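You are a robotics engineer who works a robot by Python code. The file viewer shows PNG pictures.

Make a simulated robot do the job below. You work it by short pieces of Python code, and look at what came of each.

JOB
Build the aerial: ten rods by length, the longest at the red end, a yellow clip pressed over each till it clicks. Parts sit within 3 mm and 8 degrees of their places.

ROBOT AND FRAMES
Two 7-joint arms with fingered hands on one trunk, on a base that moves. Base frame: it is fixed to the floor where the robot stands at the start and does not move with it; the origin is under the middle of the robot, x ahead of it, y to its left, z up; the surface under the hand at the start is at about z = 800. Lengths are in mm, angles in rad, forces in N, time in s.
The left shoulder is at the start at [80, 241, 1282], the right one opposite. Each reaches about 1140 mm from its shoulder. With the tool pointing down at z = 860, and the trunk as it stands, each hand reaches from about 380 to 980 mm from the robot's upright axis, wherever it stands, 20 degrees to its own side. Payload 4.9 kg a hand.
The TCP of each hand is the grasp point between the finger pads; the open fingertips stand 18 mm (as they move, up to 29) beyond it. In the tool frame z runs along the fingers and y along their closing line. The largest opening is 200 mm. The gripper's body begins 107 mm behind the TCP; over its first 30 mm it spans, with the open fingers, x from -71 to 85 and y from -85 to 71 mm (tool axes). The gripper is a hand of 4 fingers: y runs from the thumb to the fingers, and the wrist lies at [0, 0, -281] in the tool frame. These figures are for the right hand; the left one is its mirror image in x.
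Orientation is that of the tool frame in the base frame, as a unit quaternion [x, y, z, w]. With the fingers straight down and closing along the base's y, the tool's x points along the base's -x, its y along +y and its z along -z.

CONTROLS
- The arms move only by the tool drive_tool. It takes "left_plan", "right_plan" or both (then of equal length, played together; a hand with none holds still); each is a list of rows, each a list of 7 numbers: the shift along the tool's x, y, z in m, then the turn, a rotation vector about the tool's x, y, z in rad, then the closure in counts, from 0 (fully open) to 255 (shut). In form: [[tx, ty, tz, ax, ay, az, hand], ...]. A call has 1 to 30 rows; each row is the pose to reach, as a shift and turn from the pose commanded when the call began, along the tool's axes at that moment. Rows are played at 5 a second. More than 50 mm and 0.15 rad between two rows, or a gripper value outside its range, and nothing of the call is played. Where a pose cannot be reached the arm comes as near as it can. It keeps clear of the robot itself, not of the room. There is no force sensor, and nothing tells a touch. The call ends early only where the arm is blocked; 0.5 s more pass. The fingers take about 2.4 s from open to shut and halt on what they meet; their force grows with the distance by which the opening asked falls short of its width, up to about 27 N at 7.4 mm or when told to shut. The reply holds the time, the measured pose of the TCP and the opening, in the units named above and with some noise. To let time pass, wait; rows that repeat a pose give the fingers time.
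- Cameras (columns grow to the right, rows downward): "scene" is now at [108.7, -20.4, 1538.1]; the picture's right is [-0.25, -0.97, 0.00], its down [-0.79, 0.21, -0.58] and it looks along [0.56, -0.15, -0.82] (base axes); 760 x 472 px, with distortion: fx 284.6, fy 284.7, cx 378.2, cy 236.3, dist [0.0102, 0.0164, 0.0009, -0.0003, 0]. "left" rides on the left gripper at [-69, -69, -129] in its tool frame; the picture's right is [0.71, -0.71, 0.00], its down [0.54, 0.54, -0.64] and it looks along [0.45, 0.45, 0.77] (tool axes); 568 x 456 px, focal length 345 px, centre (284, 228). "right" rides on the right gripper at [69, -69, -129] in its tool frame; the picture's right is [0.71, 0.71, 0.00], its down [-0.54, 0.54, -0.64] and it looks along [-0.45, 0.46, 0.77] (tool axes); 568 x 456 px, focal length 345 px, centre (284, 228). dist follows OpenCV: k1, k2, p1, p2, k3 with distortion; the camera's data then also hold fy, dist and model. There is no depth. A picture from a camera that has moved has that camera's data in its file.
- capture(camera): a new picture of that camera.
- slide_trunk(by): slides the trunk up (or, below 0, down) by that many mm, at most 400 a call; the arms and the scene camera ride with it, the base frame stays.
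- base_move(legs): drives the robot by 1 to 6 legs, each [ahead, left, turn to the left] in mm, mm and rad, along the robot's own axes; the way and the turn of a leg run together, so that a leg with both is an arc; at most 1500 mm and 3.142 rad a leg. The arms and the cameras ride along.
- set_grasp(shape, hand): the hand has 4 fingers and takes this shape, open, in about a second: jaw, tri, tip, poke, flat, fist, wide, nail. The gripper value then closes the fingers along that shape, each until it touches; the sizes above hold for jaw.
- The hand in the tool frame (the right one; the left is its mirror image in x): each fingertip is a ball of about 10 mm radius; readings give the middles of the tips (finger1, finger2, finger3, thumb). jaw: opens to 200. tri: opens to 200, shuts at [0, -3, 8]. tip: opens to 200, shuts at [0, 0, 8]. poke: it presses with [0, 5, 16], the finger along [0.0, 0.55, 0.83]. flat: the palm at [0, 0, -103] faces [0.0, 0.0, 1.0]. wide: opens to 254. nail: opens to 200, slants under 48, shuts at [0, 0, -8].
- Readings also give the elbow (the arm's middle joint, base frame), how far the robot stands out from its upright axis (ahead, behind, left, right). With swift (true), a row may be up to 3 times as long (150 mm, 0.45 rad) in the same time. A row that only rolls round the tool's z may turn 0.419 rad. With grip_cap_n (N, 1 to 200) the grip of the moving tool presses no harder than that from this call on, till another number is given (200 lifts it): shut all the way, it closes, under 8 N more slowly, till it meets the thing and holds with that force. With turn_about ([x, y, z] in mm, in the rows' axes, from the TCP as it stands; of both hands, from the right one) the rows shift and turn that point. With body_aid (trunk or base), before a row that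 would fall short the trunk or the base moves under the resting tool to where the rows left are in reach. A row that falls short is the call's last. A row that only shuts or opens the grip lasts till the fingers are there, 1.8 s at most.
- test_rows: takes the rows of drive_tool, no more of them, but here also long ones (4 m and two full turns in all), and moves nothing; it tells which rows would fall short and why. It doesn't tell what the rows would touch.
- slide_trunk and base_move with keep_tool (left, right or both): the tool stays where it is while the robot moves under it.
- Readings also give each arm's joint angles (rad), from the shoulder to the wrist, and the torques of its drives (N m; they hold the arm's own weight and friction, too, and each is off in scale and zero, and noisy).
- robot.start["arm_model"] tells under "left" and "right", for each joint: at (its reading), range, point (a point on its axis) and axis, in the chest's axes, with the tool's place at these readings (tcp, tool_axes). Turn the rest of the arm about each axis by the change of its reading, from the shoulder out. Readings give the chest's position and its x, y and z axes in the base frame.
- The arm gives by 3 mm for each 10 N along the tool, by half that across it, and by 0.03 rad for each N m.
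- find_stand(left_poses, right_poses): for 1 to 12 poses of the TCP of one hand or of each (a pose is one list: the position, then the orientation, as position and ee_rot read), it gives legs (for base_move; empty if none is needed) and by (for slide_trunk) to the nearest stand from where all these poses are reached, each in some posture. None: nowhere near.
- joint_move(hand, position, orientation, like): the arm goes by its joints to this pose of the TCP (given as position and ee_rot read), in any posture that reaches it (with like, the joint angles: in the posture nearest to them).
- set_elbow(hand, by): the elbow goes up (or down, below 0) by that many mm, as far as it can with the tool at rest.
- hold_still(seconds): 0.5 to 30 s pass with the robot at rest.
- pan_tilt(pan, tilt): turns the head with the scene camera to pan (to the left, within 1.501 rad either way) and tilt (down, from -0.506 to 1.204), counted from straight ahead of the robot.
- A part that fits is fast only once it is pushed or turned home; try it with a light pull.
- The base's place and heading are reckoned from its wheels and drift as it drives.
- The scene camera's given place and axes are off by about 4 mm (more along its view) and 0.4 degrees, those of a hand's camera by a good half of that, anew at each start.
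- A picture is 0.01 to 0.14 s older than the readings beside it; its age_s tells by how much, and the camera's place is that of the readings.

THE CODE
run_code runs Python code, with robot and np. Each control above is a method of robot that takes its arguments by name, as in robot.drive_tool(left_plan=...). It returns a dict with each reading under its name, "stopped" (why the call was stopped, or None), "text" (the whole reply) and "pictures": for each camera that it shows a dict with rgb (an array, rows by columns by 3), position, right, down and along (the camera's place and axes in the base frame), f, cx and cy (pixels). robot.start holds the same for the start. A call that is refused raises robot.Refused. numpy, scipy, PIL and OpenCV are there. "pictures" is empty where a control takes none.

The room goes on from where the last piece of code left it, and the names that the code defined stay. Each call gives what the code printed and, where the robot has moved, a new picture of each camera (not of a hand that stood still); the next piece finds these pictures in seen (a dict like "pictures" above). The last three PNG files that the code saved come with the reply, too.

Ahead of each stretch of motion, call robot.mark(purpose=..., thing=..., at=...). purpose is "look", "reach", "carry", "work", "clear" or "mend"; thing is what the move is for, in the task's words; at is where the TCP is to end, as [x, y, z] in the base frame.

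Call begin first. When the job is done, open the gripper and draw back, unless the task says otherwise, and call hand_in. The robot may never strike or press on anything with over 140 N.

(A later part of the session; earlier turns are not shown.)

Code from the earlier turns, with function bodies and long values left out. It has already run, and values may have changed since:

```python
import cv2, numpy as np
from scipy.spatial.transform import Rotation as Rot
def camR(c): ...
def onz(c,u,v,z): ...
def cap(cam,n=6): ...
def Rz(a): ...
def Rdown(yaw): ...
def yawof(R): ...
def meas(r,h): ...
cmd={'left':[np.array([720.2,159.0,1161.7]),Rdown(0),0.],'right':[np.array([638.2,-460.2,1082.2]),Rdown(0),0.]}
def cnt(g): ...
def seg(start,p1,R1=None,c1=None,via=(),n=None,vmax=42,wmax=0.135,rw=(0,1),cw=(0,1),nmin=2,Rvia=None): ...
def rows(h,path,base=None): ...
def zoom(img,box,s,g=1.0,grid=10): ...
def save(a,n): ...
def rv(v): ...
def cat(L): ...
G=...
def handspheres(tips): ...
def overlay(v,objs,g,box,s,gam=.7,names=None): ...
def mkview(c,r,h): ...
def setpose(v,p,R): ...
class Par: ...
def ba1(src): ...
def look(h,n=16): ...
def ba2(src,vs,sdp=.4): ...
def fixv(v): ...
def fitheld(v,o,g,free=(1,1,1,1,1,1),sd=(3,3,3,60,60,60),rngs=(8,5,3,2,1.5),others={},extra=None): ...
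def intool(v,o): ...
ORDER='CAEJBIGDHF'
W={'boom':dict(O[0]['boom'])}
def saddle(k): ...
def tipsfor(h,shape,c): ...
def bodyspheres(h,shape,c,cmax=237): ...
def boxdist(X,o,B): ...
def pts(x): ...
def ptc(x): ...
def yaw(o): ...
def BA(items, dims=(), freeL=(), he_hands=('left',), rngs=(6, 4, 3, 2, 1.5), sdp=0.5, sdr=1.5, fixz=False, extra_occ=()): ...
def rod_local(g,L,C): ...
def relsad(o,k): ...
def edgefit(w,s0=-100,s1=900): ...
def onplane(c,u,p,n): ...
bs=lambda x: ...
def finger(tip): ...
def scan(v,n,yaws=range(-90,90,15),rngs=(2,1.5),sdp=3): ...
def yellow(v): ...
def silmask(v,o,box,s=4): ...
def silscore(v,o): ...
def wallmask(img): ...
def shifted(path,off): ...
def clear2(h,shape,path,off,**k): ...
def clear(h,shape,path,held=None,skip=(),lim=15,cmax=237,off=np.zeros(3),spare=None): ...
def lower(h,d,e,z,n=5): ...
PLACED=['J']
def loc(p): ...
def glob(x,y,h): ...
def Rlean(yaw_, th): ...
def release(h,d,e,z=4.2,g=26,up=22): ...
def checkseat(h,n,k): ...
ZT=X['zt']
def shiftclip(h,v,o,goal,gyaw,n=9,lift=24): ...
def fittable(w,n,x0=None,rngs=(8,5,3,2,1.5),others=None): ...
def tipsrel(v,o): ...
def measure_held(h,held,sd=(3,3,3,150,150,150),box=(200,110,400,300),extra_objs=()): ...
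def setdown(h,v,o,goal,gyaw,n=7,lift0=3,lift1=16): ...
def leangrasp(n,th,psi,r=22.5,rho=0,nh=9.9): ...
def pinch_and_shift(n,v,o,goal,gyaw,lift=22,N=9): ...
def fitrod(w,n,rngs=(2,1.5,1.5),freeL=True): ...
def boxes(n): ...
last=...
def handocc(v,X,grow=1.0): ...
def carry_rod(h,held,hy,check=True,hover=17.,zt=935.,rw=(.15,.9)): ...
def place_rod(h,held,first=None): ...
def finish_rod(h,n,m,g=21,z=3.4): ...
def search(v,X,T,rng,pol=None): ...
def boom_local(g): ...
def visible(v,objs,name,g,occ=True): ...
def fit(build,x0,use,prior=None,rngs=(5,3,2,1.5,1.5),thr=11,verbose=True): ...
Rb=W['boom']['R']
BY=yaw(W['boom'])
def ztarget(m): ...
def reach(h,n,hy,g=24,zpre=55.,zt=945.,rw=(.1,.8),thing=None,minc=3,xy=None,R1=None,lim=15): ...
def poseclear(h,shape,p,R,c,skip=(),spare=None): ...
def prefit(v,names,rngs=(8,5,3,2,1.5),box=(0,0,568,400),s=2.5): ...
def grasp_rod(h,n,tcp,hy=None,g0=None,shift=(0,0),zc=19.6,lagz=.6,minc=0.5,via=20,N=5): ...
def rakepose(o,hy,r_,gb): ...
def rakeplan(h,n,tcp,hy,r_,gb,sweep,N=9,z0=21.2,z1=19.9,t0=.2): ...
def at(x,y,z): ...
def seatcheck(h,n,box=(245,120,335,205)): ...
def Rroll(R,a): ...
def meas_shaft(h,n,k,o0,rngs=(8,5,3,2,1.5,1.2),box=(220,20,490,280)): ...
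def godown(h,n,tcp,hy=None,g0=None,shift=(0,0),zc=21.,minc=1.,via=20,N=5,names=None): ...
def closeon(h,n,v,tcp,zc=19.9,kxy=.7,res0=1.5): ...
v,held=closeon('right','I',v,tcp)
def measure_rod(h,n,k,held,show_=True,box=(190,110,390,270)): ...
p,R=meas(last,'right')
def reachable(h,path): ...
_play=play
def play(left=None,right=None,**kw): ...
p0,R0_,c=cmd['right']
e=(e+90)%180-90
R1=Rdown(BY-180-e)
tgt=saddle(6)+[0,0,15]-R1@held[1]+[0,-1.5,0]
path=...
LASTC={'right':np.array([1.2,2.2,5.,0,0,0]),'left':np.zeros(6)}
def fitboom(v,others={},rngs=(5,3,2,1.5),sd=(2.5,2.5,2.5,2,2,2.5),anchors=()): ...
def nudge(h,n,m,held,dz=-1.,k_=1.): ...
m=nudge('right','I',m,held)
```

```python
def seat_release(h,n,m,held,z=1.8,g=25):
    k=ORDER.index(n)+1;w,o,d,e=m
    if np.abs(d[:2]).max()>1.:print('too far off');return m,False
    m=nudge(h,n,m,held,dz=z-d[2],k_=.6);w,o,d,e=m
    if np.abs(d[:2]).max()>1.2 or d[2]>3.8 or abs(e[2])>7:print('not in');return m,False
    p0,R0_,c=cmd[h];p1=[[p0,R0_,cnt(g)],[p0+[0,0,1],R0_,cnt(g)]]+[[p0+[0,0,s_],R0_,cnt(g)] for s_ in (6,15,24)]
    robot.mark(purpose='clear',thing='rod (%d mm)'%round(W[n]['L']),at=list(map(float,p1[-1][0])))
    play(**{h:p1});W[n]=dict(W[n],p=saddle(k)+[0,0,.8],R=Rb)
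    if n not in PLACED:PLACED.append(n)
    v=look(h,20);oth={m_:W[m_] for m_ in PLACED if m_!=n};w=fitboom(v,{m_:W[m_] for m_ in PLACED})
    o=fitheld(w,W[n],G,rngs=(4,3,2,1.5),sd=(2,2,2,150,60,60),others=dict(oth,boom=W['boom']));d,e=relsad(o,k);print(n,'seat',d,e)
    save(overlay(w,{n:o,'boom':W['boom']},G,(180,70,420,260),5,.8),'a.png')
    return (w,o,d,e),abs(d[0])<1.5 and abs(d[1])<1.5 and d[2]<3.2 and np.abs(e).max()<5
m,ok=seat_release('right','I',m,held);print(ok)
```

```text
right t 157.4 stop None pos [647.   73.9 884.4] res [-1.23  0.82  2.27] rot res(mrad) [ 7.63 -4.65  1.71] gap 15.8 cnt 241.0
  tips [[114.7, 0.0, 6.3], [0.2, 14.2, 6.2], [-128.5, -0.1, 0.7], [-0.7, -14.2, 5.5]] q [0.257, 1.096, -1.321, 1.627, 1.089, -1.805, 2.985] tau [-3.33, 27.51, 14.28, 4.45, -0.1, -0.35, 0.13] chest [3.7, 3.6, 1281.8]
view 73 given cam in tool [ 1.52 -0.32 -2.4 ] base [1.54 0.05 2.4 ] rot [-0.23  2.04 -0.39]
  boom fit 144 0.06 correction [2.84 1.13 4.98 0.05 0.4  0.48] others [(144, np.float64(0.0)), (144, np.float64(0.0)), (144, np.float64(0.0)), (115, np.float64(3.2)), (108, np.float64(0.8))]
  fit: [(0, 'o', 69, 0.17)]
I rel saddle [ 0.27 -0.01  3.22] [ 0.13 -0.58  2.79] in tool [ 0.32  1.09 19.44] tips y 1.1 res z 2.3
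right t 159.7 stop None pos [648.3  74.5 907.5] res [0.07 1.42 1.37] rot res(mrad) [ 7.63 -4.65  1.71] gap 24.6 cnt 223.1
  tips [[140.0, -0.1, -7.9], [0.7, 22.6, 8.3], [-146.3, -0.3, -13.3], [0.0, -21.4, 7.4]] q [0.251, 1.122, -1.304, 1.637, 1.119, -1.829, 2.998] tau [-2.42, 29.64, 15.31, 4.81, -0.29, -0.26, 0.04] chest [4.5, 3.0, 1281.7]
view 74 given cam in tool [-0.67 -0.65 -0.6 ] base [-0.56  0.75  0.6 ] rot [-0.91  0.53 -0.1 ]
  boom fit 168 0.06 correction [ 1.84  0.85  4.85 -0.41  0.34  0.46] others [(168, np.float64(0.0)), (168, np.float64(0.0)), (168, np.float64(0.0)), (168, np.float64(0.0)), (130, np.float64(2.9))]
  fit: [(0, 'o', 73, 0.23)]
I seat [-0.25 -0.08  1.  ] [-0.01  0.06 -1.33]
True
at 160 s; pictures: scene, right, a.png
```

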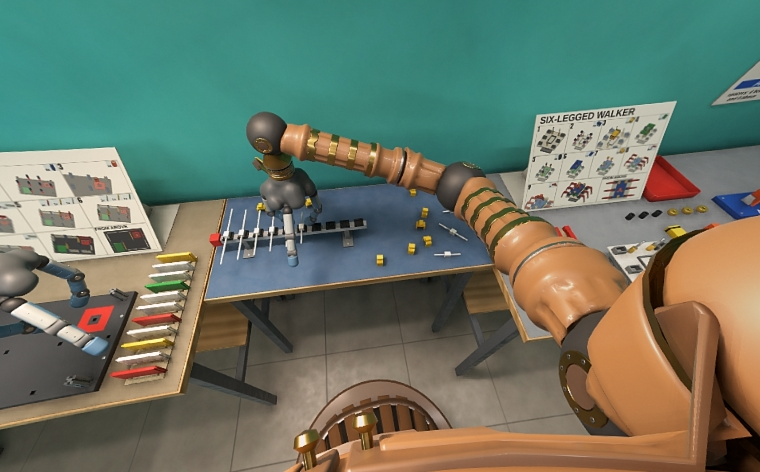

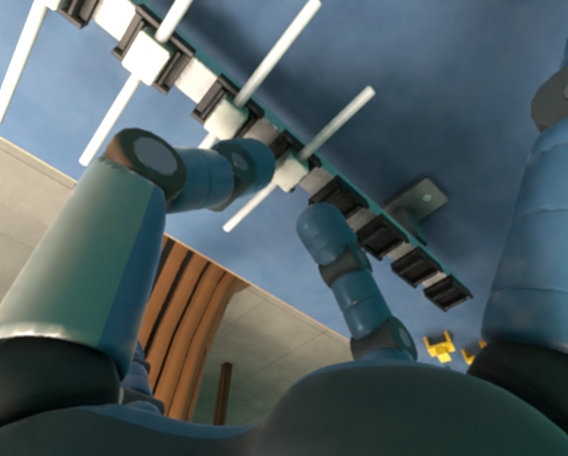

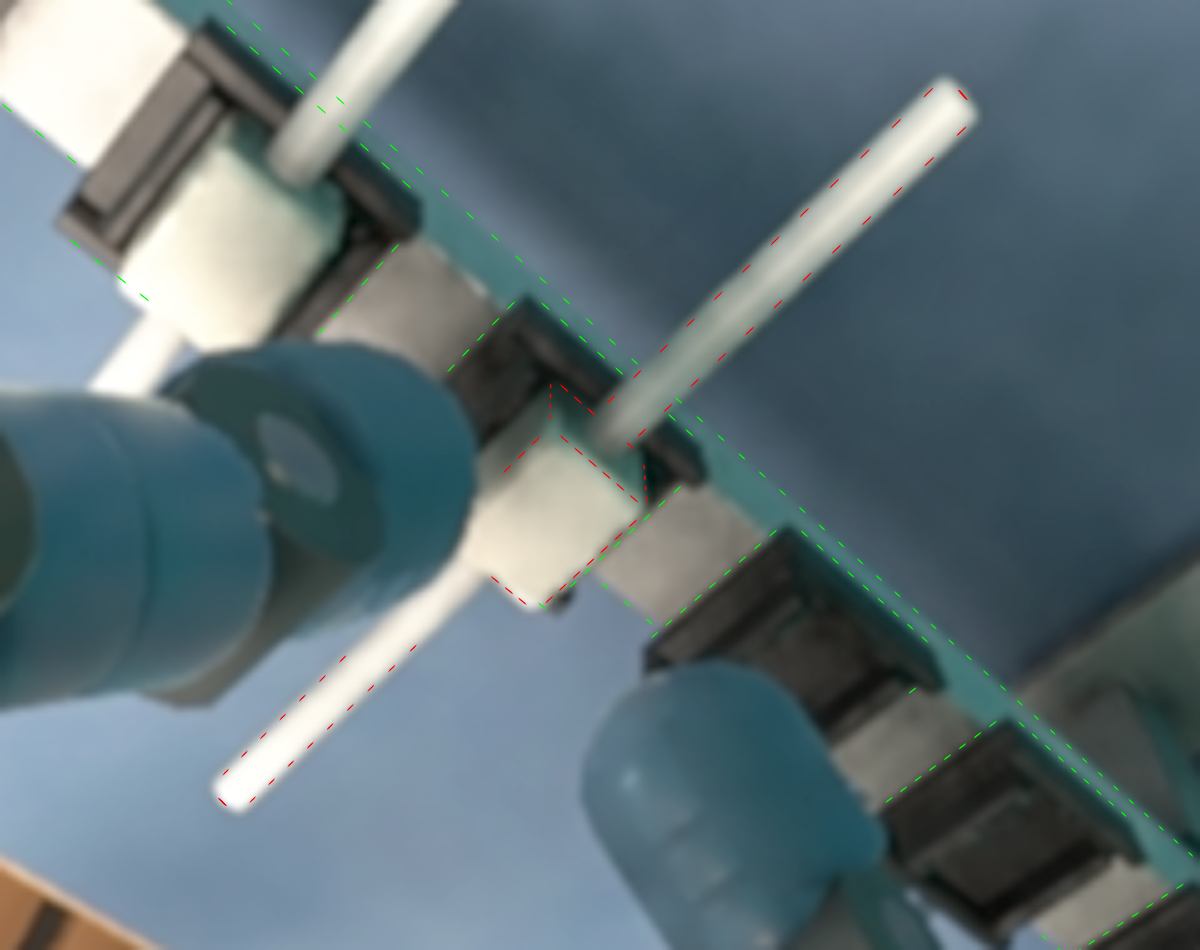

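```python
for n in 'GHF':
    o=W[n];print(n,yaw(o),[poseclear('right','tip',o['p']+[0,0,20],Rdown(yaw(o)+s_),cnt(22)) for s_ in (0,)])
v=reach('right','G',yaw(W['G']),g=23,zpre=55)
if v:
    N_,tcp=prefit(v,'GFfgh',box=(0,0,568,456));print(tcp-v['tcp'][0])
```

```text
G -144.00160285704092 [{'table': 2.0, 'G': 3.9, 'f': 11.1, 'rackR': 8.5}]
H -103.1043037071675 [{'table': 2.0, 'H': 3.9, 'rackR': 3.0}]
F -89.9089151475574 [{'table': 2.0, 'F': 3.9}]
right rows 16 clearance {'B': (14.3, 0, (0, -22, 7)), 'I': (14.0, 0, (0, -22, 7)), 'rackR': (9.5, 15, (-146, 0, -11))}
right t 163.5 stop None pos [ 563.2 -383.7  856.4] res [-1.03 -0.    0.46] rot res(mrad) [-3.71 11.41  1.93] gap 23.4 cnt 225.7
  tips [[145.7, 0.3, -13.1], [0.7, 22.6, 8.3], [-149.0, 0.3, -16.1], [-0.1, -21.7, 8.1]] q [1.292, 1.264, -1.702, 2.032, 1.241, -1.604, 1.696] tau [-2.83, 23.13, 16.48, 2.16, -0.1, 0.03, 0.08] chest [3.2, 0.8, 1281.7]
view 75 given cam in tool [-0.74 -1.29 -0.53] base [-1.35  0.61  0.54] rot [-2.45  1.09  0.36]
  fit: [(0, 'G', 61, 0.11), (0, 'F', 102, 0.15), (0, 'f', 6, 0.04)]
   zt [798.88] +- [0.73]
   G945 [ 561.24 -383.51 -144.02] +- [0.58 0.59 0.18]
   F966 [ 645.16 -418.77  -89.77] +- [0.63 0.66 0.15]
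   f445 [ 657.64 -320.58 -118.45] +- [4.78 8.81 2.5 ]
   g275 [ 612.32 -291.59  -15.02] +- [10. 10. 10.]
   h431 [ 544.32 -290.07  -93.46] +- [10. 10. 10.]
   v0 [0.02 0.   0.06 0.08 0.02 0.02] +- [0.5  0.5  0.49 1.45 1.47 1.5 ]
G shift [-3.06 -1.23] -0.0 local [ -32.59 -675.49] -137.1
F shift [-2.78 -0.32] 0.1 local [  54.99 -700.33] -82.8
f shift [-1.97  1.05] -0.6 local [  55.49 -601.36] -111.5
g shift [0. 0.] 0.0 local [   6.99 -578.06] -8.1
h shift [0. 0.] 0.0 local [ -60.69 -584.78] -86.5
[0.   0.   2.05]
at 164 s; pictures: scene, right, a.png
```

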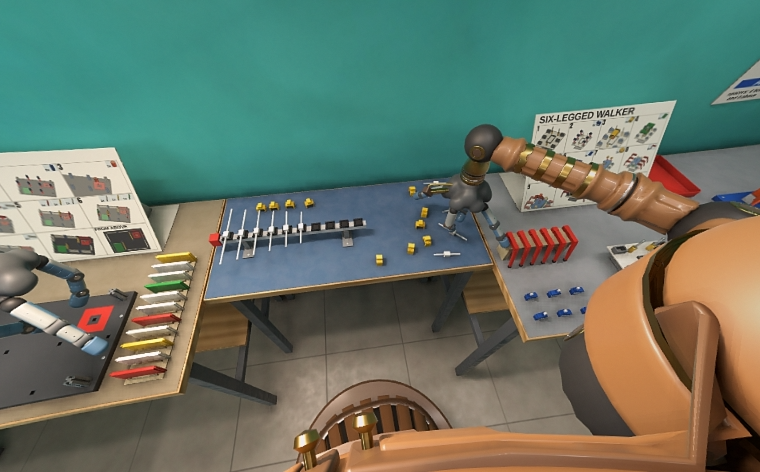

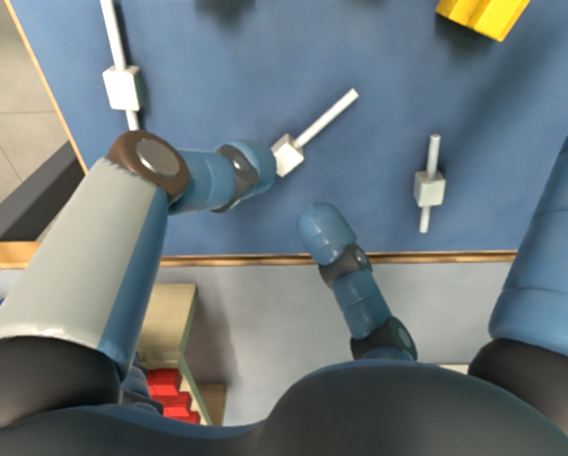

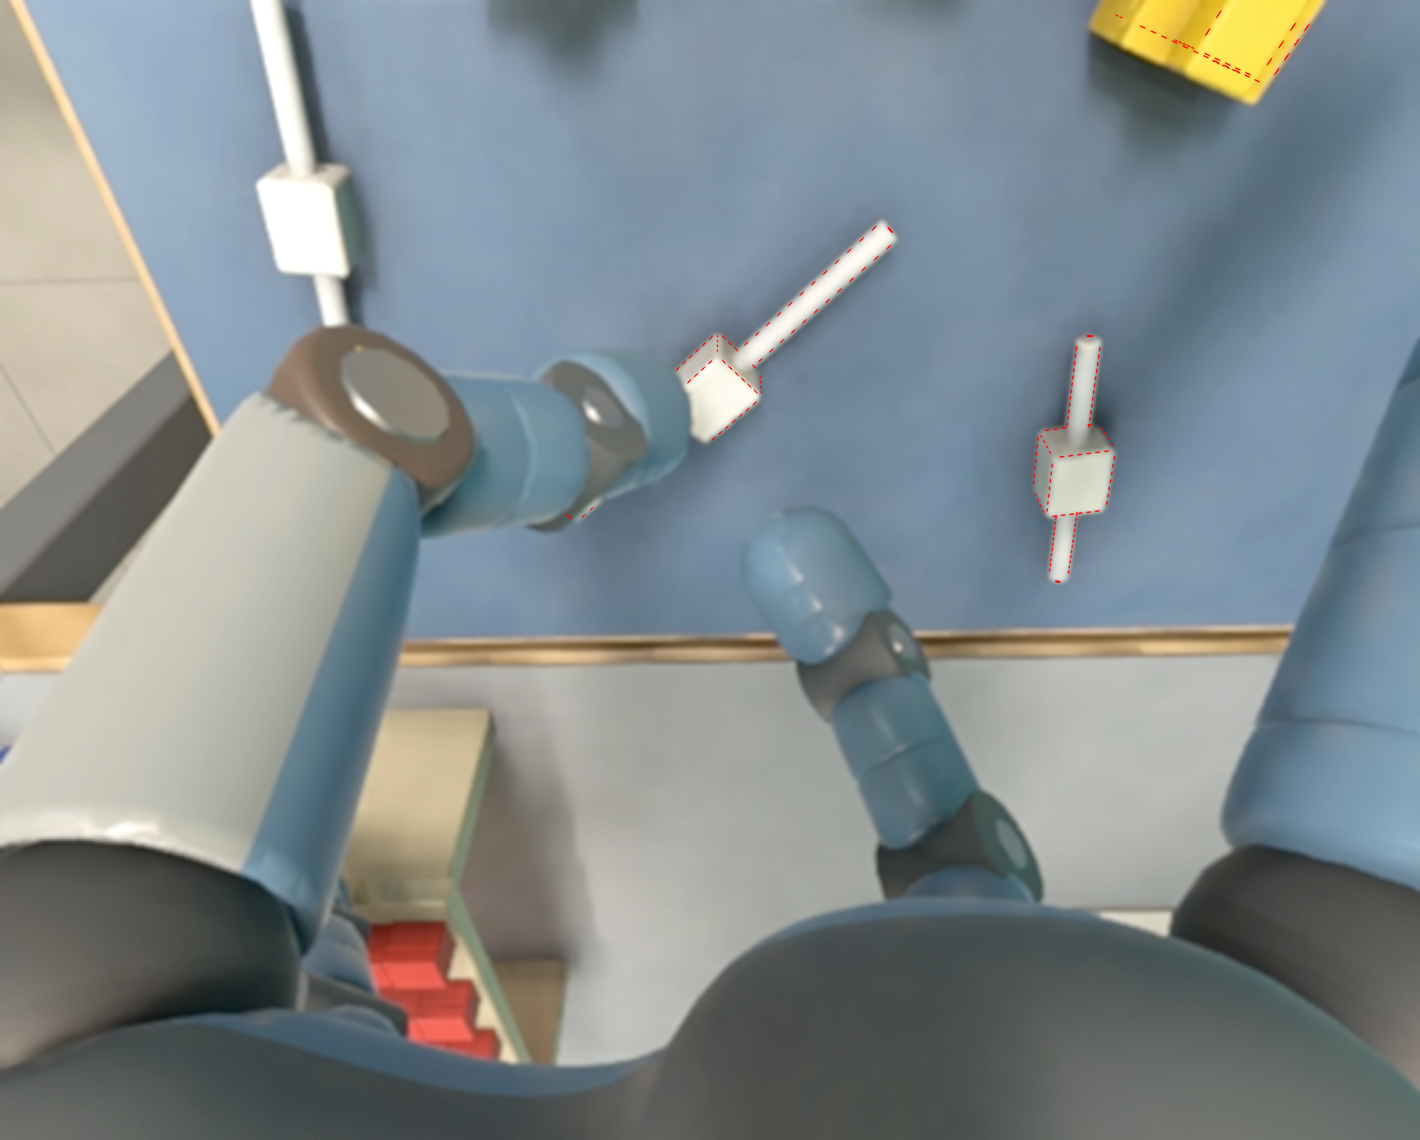

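```python
w=fixv(v);print(W['rackR']['B'],loc(W['rackR']['p']))
for u_,v_ in ((195,284),(160,284),(226,385)):print(loc(onz(w,u_,v_,799)))
for z in (840,860,880,900):print(z,loc(onz(w,181,360,z)))
p,R=v['tcp'];print('spare',loc(p+R@v['tips'][2]))
s=cap('scene',10);save(zoom(s['rgb'],(440,190,560,290),10,.9),'s.png')
```

```text
[[[ -45. -108.    0.]
  [  45.  108.   60.]]] [-149.75 -899.9   -65.78]
[-109.76 -794.2   -67.71]
[-138.55 -793.56  -67.71]
[-109.44 -970.02  -67.71]
840 [-121.92 -839.93  -26.71]
860 [-108.85 -803.84   -6.71]
880 [ -95.79 -767.75   13.29]
900 [ -82.72 -731.66   33.29]
spare [-139.09 -777.31    7.49]
at 164 s; pictures: s.png
```

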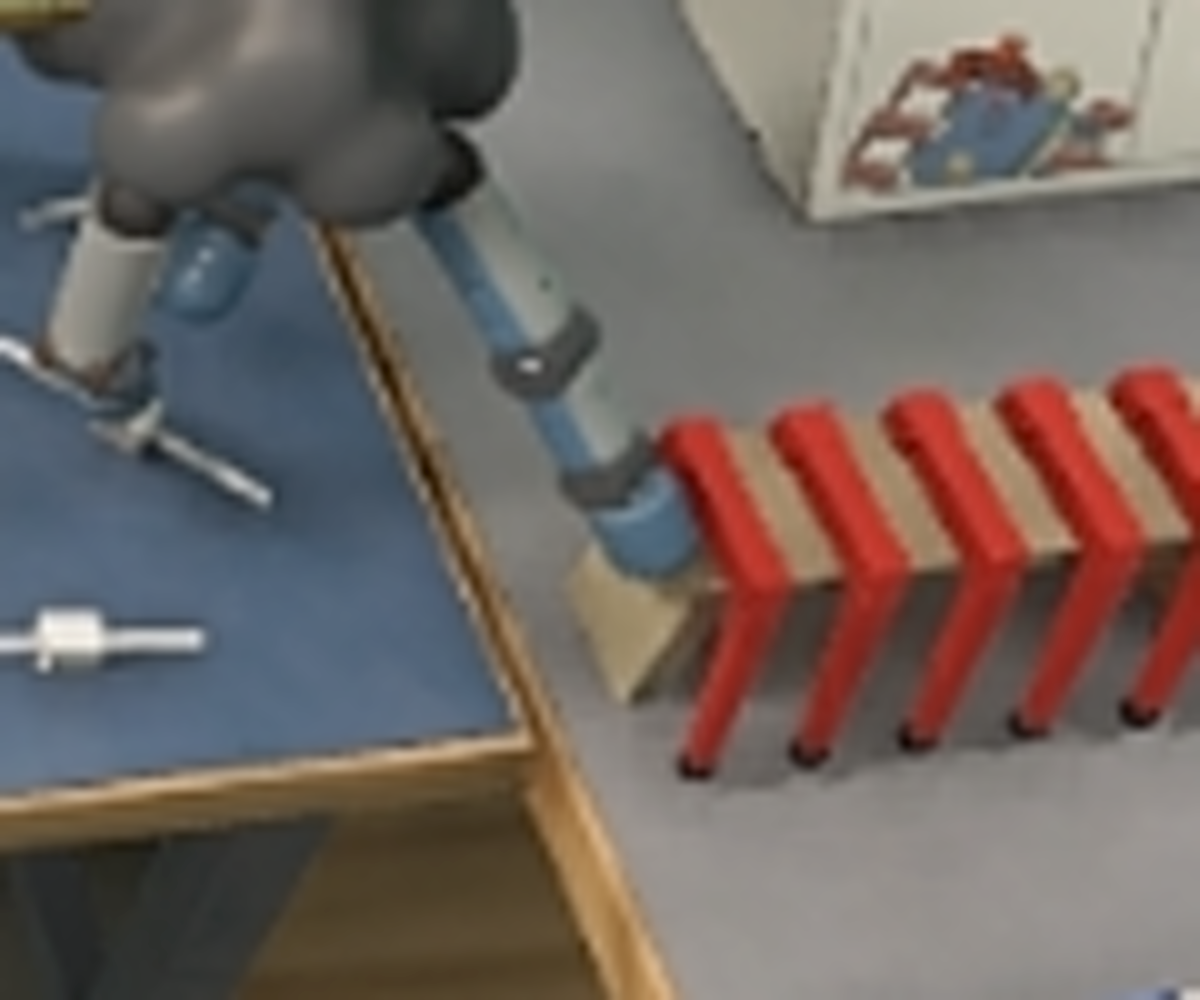

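```python
W['G']=N_['G'];W['F']=N_['F'];W['rackR']['B']=np.array([[[-45,-108,0],[42,106.5,66.]]])
W['g']=dict(W['g'],p=W['g']['p']+Rb@[-3,0,0]);W['H']=dict(W['H'],p=W['H']['p']+Rb@[-3,0,0])
def spareclear(p,R,r_,z_,names):
    S=[]
    for s_ in (1,-1):
        J=finger([s_*r_,0,z_]);S+=[[*(J[j]+(J[j+1]-J[j])*t),11.5 if j<2 else 11.5-1.5*t] for j in range(3) for t in np.linspace(0,1,7)]
    S=np.array(S);X=S[:,:3]@R.T+p
    return {n:round(float((boxdist(X,W[n],boxes(n))-S[:,3]).min()),1) for n in names}
o=W['G']
for sk in (-10,-14,-17):
    R=Rdown(yaw(o)+sk);print(sk,[spareclear(o['p']+[0,0,z],R,r_,z_,['f','g','rackR']) for z,r_,z_ in ((20,146,-12),(20,134,-4),(32,125,2),(50,114,6))])
v,tcp=godown('right','G',tcp,hy=yaw(o)-14,zc=20.4,names='GF')
```

```text
-10 [{'f': 11.9, 'g': 59.1, 'rackR': 28.5}, {'f': -0.1, 'g': 54.3, 'rackR': 35.1}, {'f': 0.2, 'g': 52.6, 'rackR': 40.0}, {'f': 7.3, 'g': 50.9, 'rackR': 45.9}]
-14 [{'f': 16.8, 'g': 65.3, 'rackR': 37.3}, {'f': 6.0, 'g': 60.9, 'rackR': 43.1}, {'f': 5.5, 'g': 59.3, 'rackR': 47.4}, {'f': 10.0, 'g': 57.7, 'rackR': 52.8}]
-17 [{'f': 21.5, 'g': 69.9, 'rackR': 44.1}, {'f': 10.9, 'g': 65.9, 'rackR': 49.3}, {'f': 8.7, 'g': 64.4, 'rackR': 53.2}, {'f': 13.6, 'g': 62.5, 'rackR': 58.1}]
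right rows 5 clearance {'rackR': (13.5, 0, (-146, 0, -11)), 'G': (3.8, 4, (0, 21, 8)), 'table': (2.4, 4, (0, 21, 8))}
right t 165.0 stop None pos [ 562.7 -384.1  819.1] res [ 0.44 -0.59  0.28] rot res(mrad) [7.47 3.49 2.91] gap 23.8 cnt 225.7
  tips [[145.7, 0.3, -13.1], [0.7, 22.6, 8.3], [-145.8, -0.3, -13.1], [-0.1, -21.7, 8.1]] q [1.312, 1.196, -1.737, 2.005, 1.168, -1.581, 1.906] tau [-3.09, 23.24, 16.05, 3.91, -0.17, 0.18, 0.05] chest [2.7, 0.9, 1281.3]
view 76 given cam in tool [-1.1  -1.69 -0.95] base [-1.65  1.14  0.97] rot [-3.44  0.01 -0.05]
  fit: [(0, 'G', 94, 0.1), (0, 'F', 100, 0.11)]
   zt [797.91] +- [0.59]
   G796 [ 561.35 -384.55 -143.97] +- [0.56 0.54 0.11]
   F839 [ 645.9  -419.43  -89.78] +- [0.59 0.58 0.13]
   v0 [-0.    0.    0.08  0.33  0.5  -0.  ] +- [0.5  0.5  0.49 1.43 1.39 1.5 ]
G shift [ 0.12 -1.05] 0.1 local [ -32.35 -676.51] -137.0
F shift [ 0.74 -0.66] -0.0 local [  55.8  -700.89] -82.8
dz [0.   0.   3.01] tcp height 21.18605563230301 rel [-1.36  0.42 21.19]
at 165 s; pictures: scene, right, a.png
```

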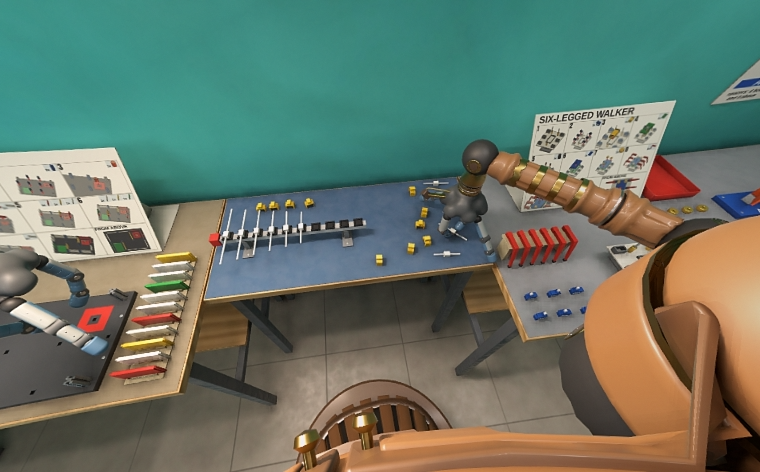

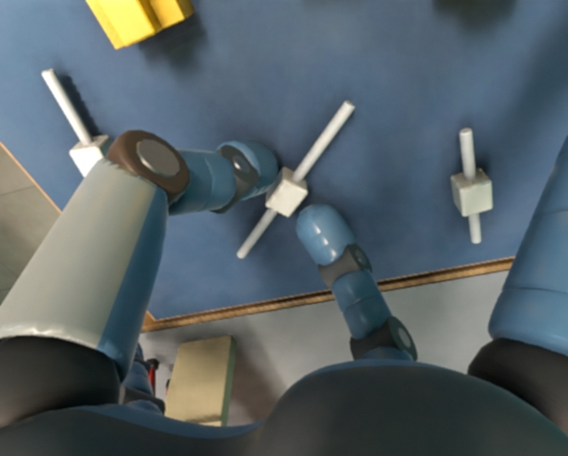

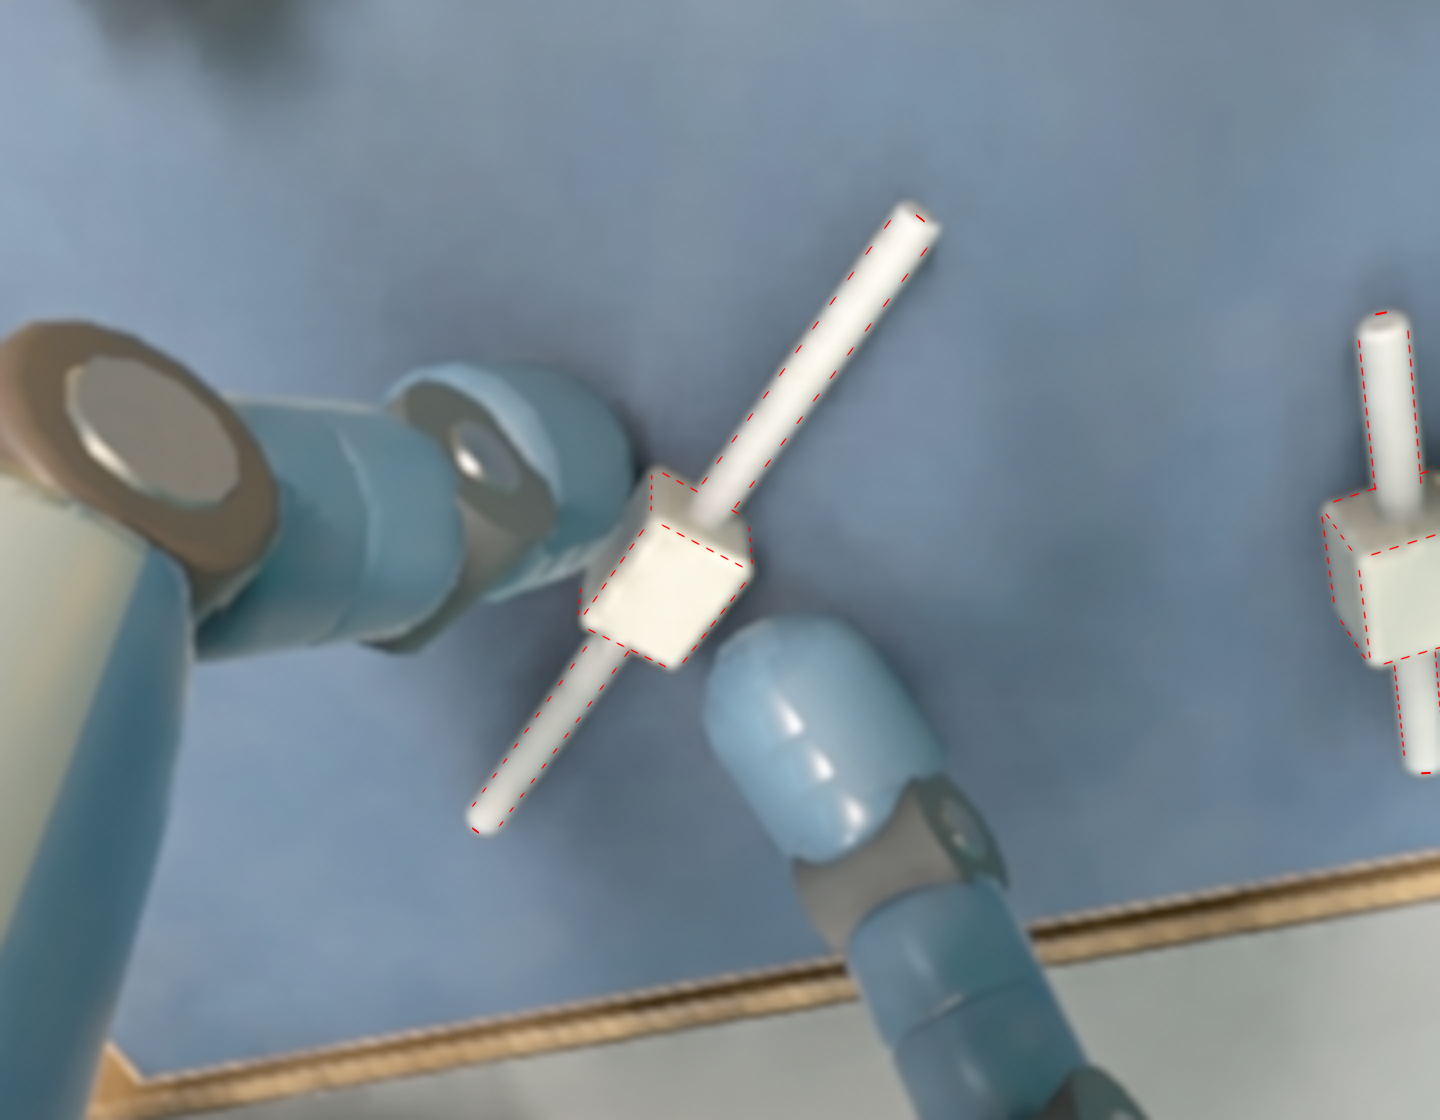

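```python
def close_lift(h,n,v,tcp,zc=19.9,kxy=.8,res0=1.5,lift=(6,17,28),nclose=3):
    o=W[n];p0,R0_,c=cmd[h];t=np.array(v['tips']);mid=tcp+v['tcp'][1]@((t[1]+t[3])/2*[1,1,0])
    res=v['tcp'][0][2]-p0[2];zp=tcp[2]-max(res-res0,0)
    d=(o['p']-mid)*[kxy,kxy,0]+[0,0,np.clip(ZT+zc-zp,-3,1.5)];print('adjust',d)
    robot.mark(purpose='reach',thing='rod (%d mm)'%round(o['L']),at=list(map(float,tcp+d)))
    play(**{h:[[p0+d,R0_,c]]+[[p0+d,R0_,cnt(11)]]*nclose+[[p0+d+[0,0,z],R0_,cnt(11)] for z in lift]},grip_cap_n=200)
    v=look(h);w=fixv(v);p,R=v['tcp'];best=None
    ya=yawof(R);yo=ya+(yaw(o)-ya+90)%180-90
    for f in (0.,.5,1.):
        o2=dict(o,p=p+R@[0,.9,19.4],R=Rz(ya+(yo-ya)*f))
        q=fitheld(w,o2,G,rngs=(8,4,2,1.5),sd=(3,3,1.5,80,40,200))
        if best is None or fit.n>best[0]:best=(fit.n,q)
    q=best[1];print(n,'in tool',intool(v,q)[0],Rot.from_matrix(Rdown(0)@intool(v,q)[1]).as_euler('ZYX',degrees=True));tipsrel(v,q)
    save(overlay(w,{n:q},G,(170,80,420,290),5,.8),'a.png');W[n]=q
    return v,(n,*intool(v,q))
v,held=close_lift('right','G',v,tcp)
s=cap('scene',10);save(np.hstack([zoom(robot.start['pictures']['scene']['rgb'],(490,215,590,280),7,.9),zoom(s['rgb'],(490,215,590,280),7,.9)]),'s.png')
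```

```text
adjust [-1.43 -0.12 -1.29]
right t 166.9 stop None pos [ 561.8 -384.1  844.3] res [ 0.97 -0.47 -1.24] rot res(mrad) [7.86 1.53 2.91] gap 13.8 cnt 241.0
  tips [[119.4, -0.3, 4.7], [-0.7, 13.1, 6.0], [-118.9, 1.0, 5.1], [-0.2, -12.9, 6.2]] q [1.314, 1.215, -1.696, 2.037, 1.201, -1.618, 1.92] tau [-3.02, 24.44, 17.01, 3.43, 0.04, -0.25, 0.0] chest [3.2, 0.7, 1281.2]
view 77 given cam in tool [-0.53 -2.92 -1.33] base [-1.59  2.49  1.36] rot [-2.64  1.17  0.8 ]
  fit: [(0, 'o', 68, 0.11)]
  fit: [(0, 'o', 68, 0.11)]
  fit: [(0, 'o', 17, 0.27)]
G in tool [ 0.4  -0.   18.93] [ 3.71 -1.05  3.04]
  tip on part [ 2.18 13.67 12.18] [-3.4]
  tip on part [ -0.01 -12.22  13.39] [-4.84]
at 167 s; pictures: scene, right, a.png, s.png
```

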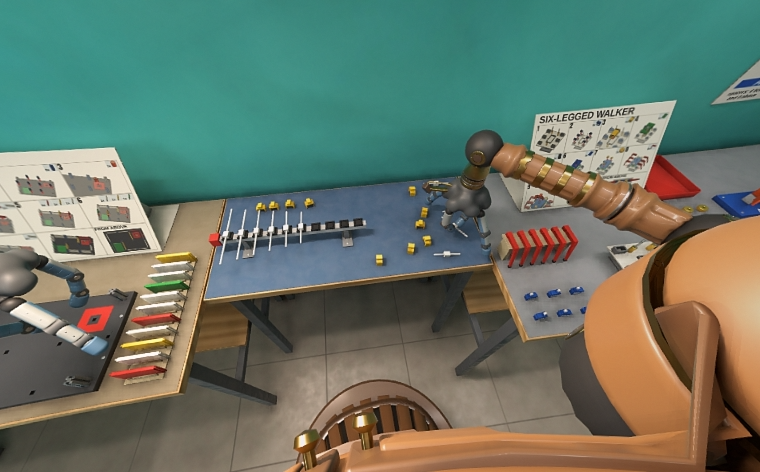

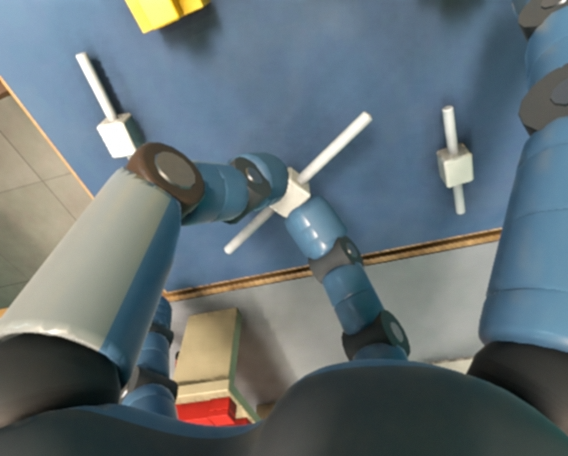

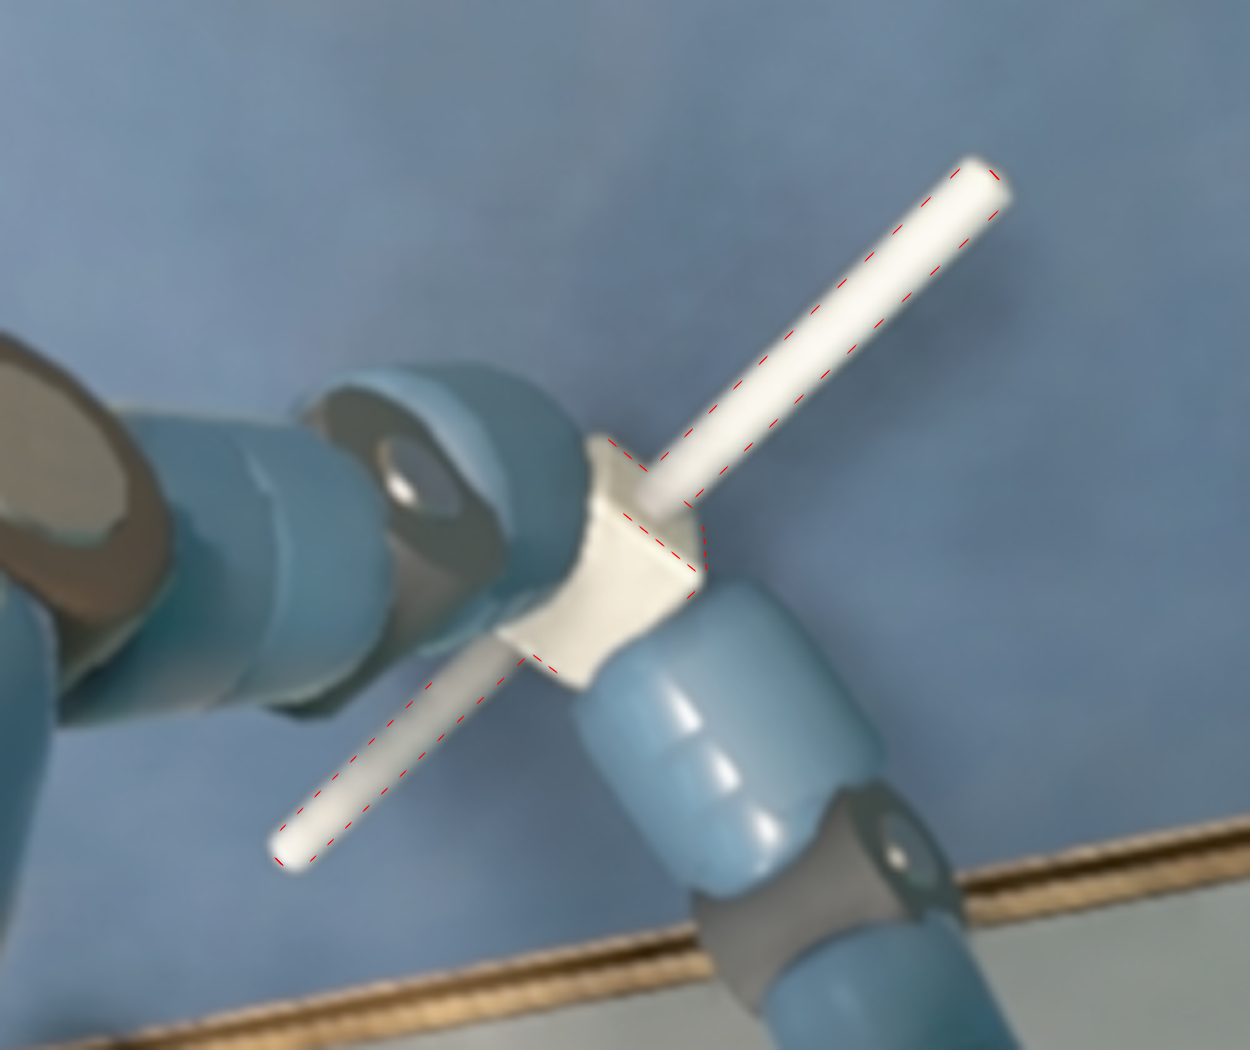

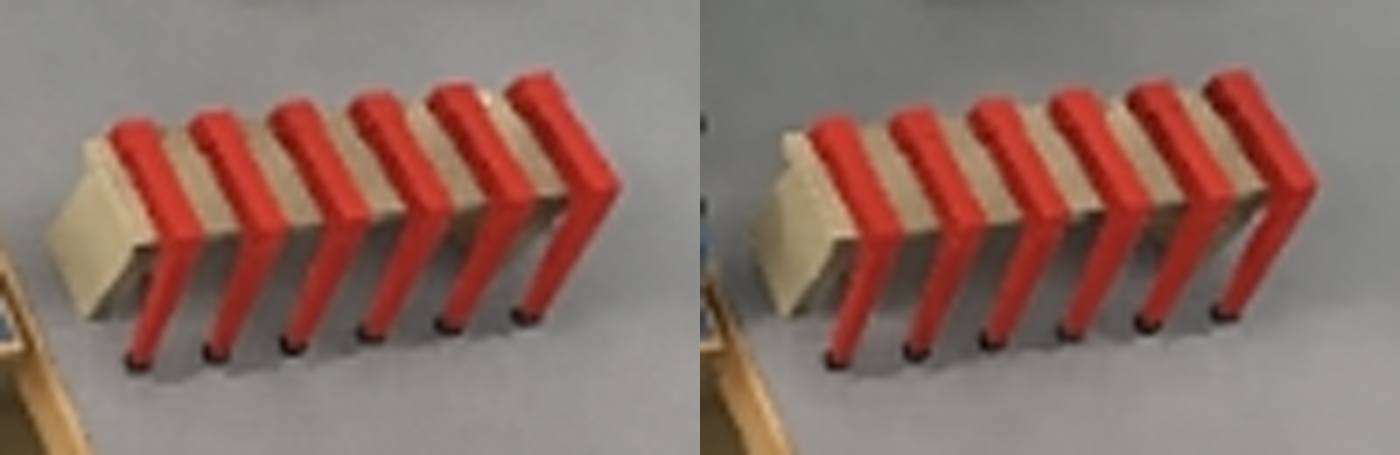

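```python
def carry_rod(h,held,hy,hover=15.,zt=925.,rw=(.15,.92)):
    n=held[0];k=ORDER.index(n)+1;p0,R0_,c=cmd[h];off=(p0-meas(last,h)[0])
    e=np.degrees(np.arctan2((R0_@held[2])[1,0],(R0_@held[2])[0,0]))-yawof(R0_);e=(e+90)%180-90
    R1=Rdown(hy-e);bias=np.array([0,-2.,0]) if abs(hy+187)<20 else np.array([3.5,0,0]);tgt=saddle(k)+[0,0,hover]-R1@held[1]+bias
    s=cmd[h];dv=(tgt-s[0])*[1,1,0]
    path=seg(s,tgt,R1,via=[np.r_[s[0][:2],zt],np.r_[(s[0]+dv*.15)[:2],zt+15],np.r_[(tgt-dv*.15)[:2],zt+15],np.r_[tgt[:2],zt+8]],rw=rw,vmax=44,wmax=.14)
    if clear(h,'tip',path,held,off=off*[0,0,0],spare=(116,6))<1:print('not run');return None
    robot.mark(purpose='carry',thing='rod (%d mm)'%round(W[n]['L']),at=list(map(float,tgt)))
    play(**{h:path});return True
def place_rod(h,held,z=5.5):
    n=held[0];k=ORDER.index(n)+1
    w,o,d,e=measure_rod(h,n,k,held,False)
    if np.abs(d[:2]).max()>8 or abs(e[1])>5:print('unexpected');return None
    path=lower(h,d,e,z);robot.mark(purpose='carry',thing='rod (%d mm)'%round(W[n]['L']),at=list(map(float,path[-1][0])))
    play(**{h:path})
    return measure_rod(h,n,k,held,box=(180,90,420,290))
if carry_rod('right',held,BY-180,rw=(.2,.95)):m=place_rod('right',held)
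```

```text
right rows 15 clearance {'f': (8.1, 0, (116, 0, 6)), 'boom': (10.2, 14, (0, -17, 8)), 'I': (12.9, 14, (0, -20, 3))}
right t 170.3 stop None pos [643.5  31.8 901.1] res [-0.93  1.03  0.46] rot res(mrad) [ 5.79 -2.55  1.93] gap 13.8 cnt 241.0
  tips [[115.5, -0.4, 6.1], [-0.7, 13.1, 6.0], [-114.3, -0.6, 7.7], [-0.2, -12.9, 6.2]] q [0.36, 1.141, -1.372, 1.712, 1.159, -1.801, 3.012] tau [-2.2, 29.98, 16.13, 4.23, -0.11, -0.15, 0.17] chest [4.9, 2.1, 1280.9]
view 78 given cam in tool [-0.52 -0.38 -1.68] base [-0.44  0.45  1.68] rot [-0.54  1.79  1.12]
  boom fit 145 0.07 correction [ 1.67  0.53  5.05 -0.29  0.35  1.11] others [(145, np.float64(0.0)), (145, np.float64(0.0)), (145, np.float64(0.0)), (145, np.float64(0.0)), (117, np.float64(3.4))]
  fit: [(0, 'o', 66, 0.21)]
G rel saddle [ 1.13 -0.09 20.18] [ 1.17 -0.7   3.2 ] in tool [ 0.64  0.23 19.25] tips y 1.2 res z 0.5
right t 171.6 stop None pos [641.8  31.3 887.3] res [-1.51  0.3   1.34] rot res(mrad) [6.17 1.37 0.31] gap 13.8 cnt 241.0
  tips [[115.5, -0.4, 6.1], [-0.7, 13.1, 6.0], [-114.3, -0.6, 7.7], [-0.2, -12.9, 6.2]] q [0.356, 1.098, -1.356, 1.703, 1.114, -1.813, 3.014] tau [-2.71, 29.42, 15.87, 4.91, -0.19, -0.31, 0.15] chest [5.0, 2.3, 1280.5]
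view 79 given cam in tool [ 0.13 -0.13 -1.78] base [0.15 0.09 1.78] rot [-2.37  0.02 -0.13]
  boom fit 133 0.06 correction [3.05 1.13 4.43 0.13 0.35 0.78] others [(133, np.float64(0.0)), (133, np.float64(0.0)), (133, np.float64(0.0)), (106, np.float64(3.3)), (75, np.float64(2.9))]
  fit: [(0, 'o', 68, 0.25)]
G rel saddle [0.87 0.04 5.98] [-0.02 -0.65  3.06] in tool [ 0.78  0.12 19.02] tips y 1.2 res z 1.3
at 172 s; pictures: scene, right, a.png
```

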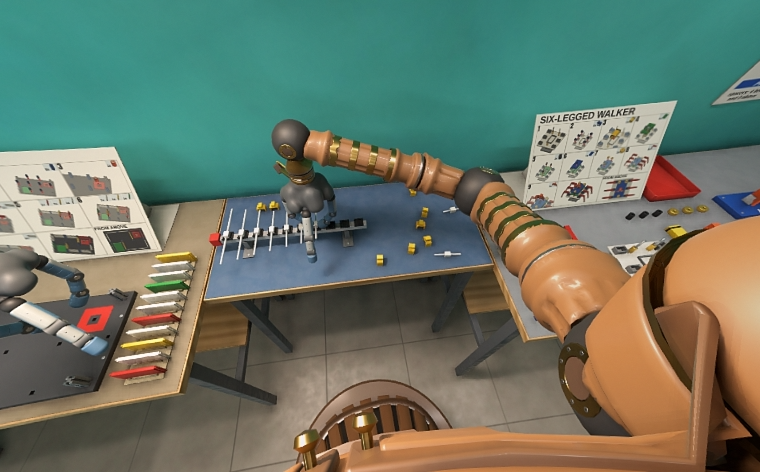

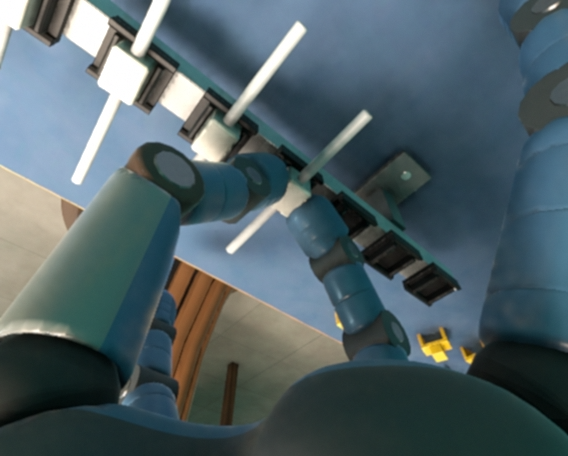

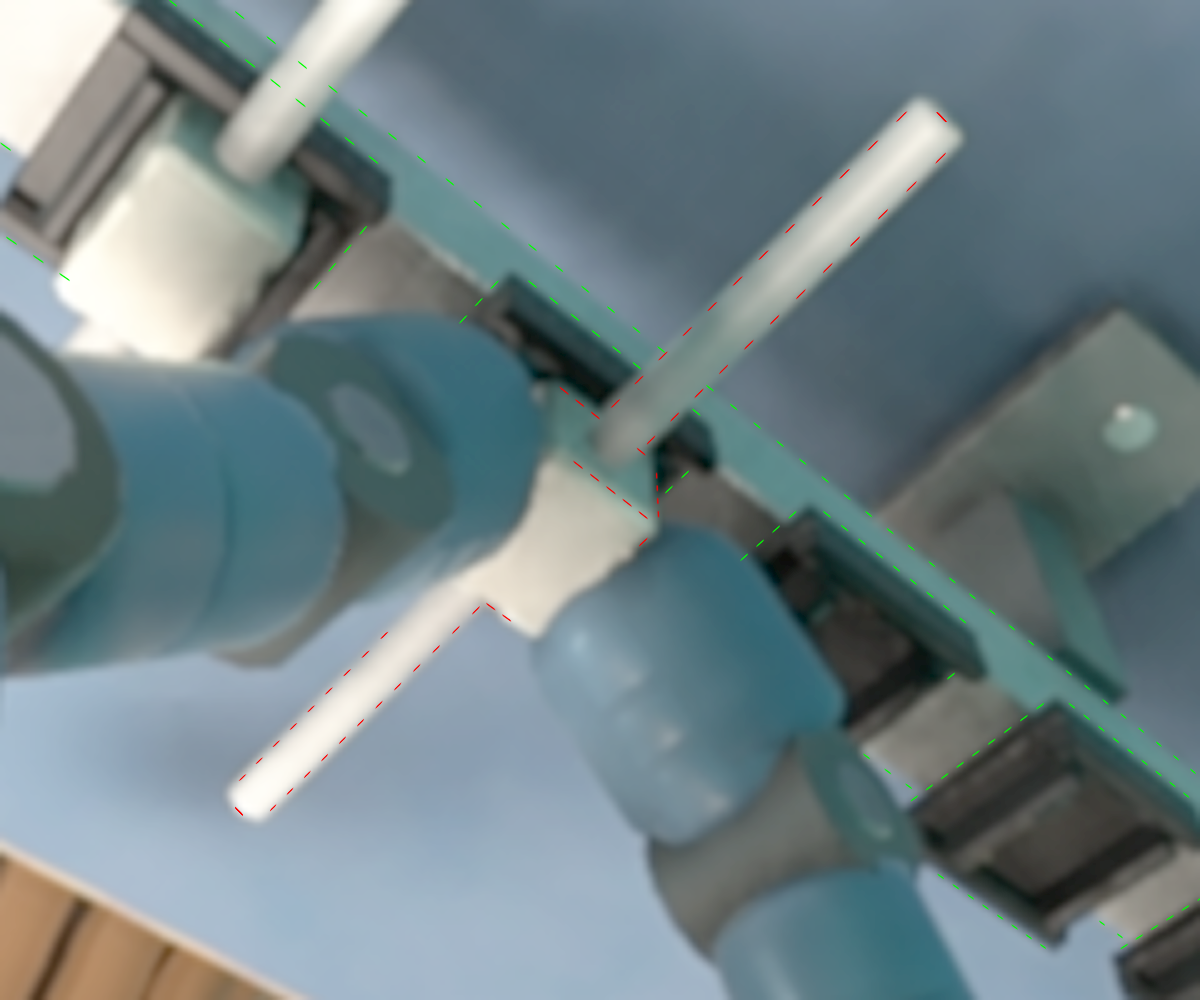

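```python
m,ok=seat_release('right','G',m,held);print(ok)
```

```text
right t 172.3 stop None pos [642.8  30.9 885.7] res [ 0.01 -0.14  3.93] rot res(mrad) [ 5.97 -0.62  0.03] gap 14.1 cnt 241.0
  tips [[115.5, -0.4, 6.1], [-0.7, 13.1, 6.0], [-114.3, -0.6, 7.7], [-0.2, -12.9, 6.2]] q [0.354, 1.094, -1.358, 1.702, 1.11, -1.81, 3.012] tau [-2.39, 27.82, 15.1, 3.87, 0.08, -0.37, 0.17] chest [4.7, 2.3, 1280.6]
view 80 given cam in tool [-0.51 -1.5  -0.82] base [-0.19  1.57  0.83] rot [-0.34  0.    1.89]
  boom fit 133 0.07 correction [1.91 1.99 3.52 0.68 0.24 0.77] others [(133, np.float64(0.0)), (107, np.float64(2.1)), (106, np.float64(2.1)), (80, np.float64(4.4)), (72, np.float64(3.7))]
  fit: [(0, 'o', 65, 0.24)]
G rel saddle [0.62 0.29 3.44] [-0.13 -0.81  3.1 ] in tool [ 0.68  0.33 19.05] tips y 1.2 res z 3.9
right t 174.4 stop None pos [642.8  30.3 908.1] res [ 0.01 -0.74  2.33] rot res(mrad) [6.17 1.37 0.03] gap 23.9 cnt 223.1
  tips [[146.2, -0.2, -13.3], [-0.7, 22.2, 7.8], [-145.8, 0.0, -12.9], [-0.5, -22.1, 7.9]] q [0.346, 1.1, -1.314, 1.717, 1.121, -1.857, 3.018] tau [-3.52, 29.53, 16.03, 4.15, -0.28, -0.04, -0.02] chest [4.9, 2.3, 1280.4]
view 81 given cam in tool [-2.05 -2.22  0.43] base [-1.55  2.59 -0.42] rot [-1.21 -0.96  0.99]
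  boom fit 155 0.07 correction [ 1.03  1.82  3.42 -0.38  0.36  1.31] others [(155, np.float64(0.0)), (155, np.float64(0.0)), (155, np.float64(0.0)), (155, np.float64(0.0)), (91, np.float64(4.4))]
  fit: [(0, 'o', 75, 0.2)]
G seat [0.21 0.31 1.89] [-0.36  0.72 -3.51]
True
at 174 s; pictures: scene, right, a.png
```

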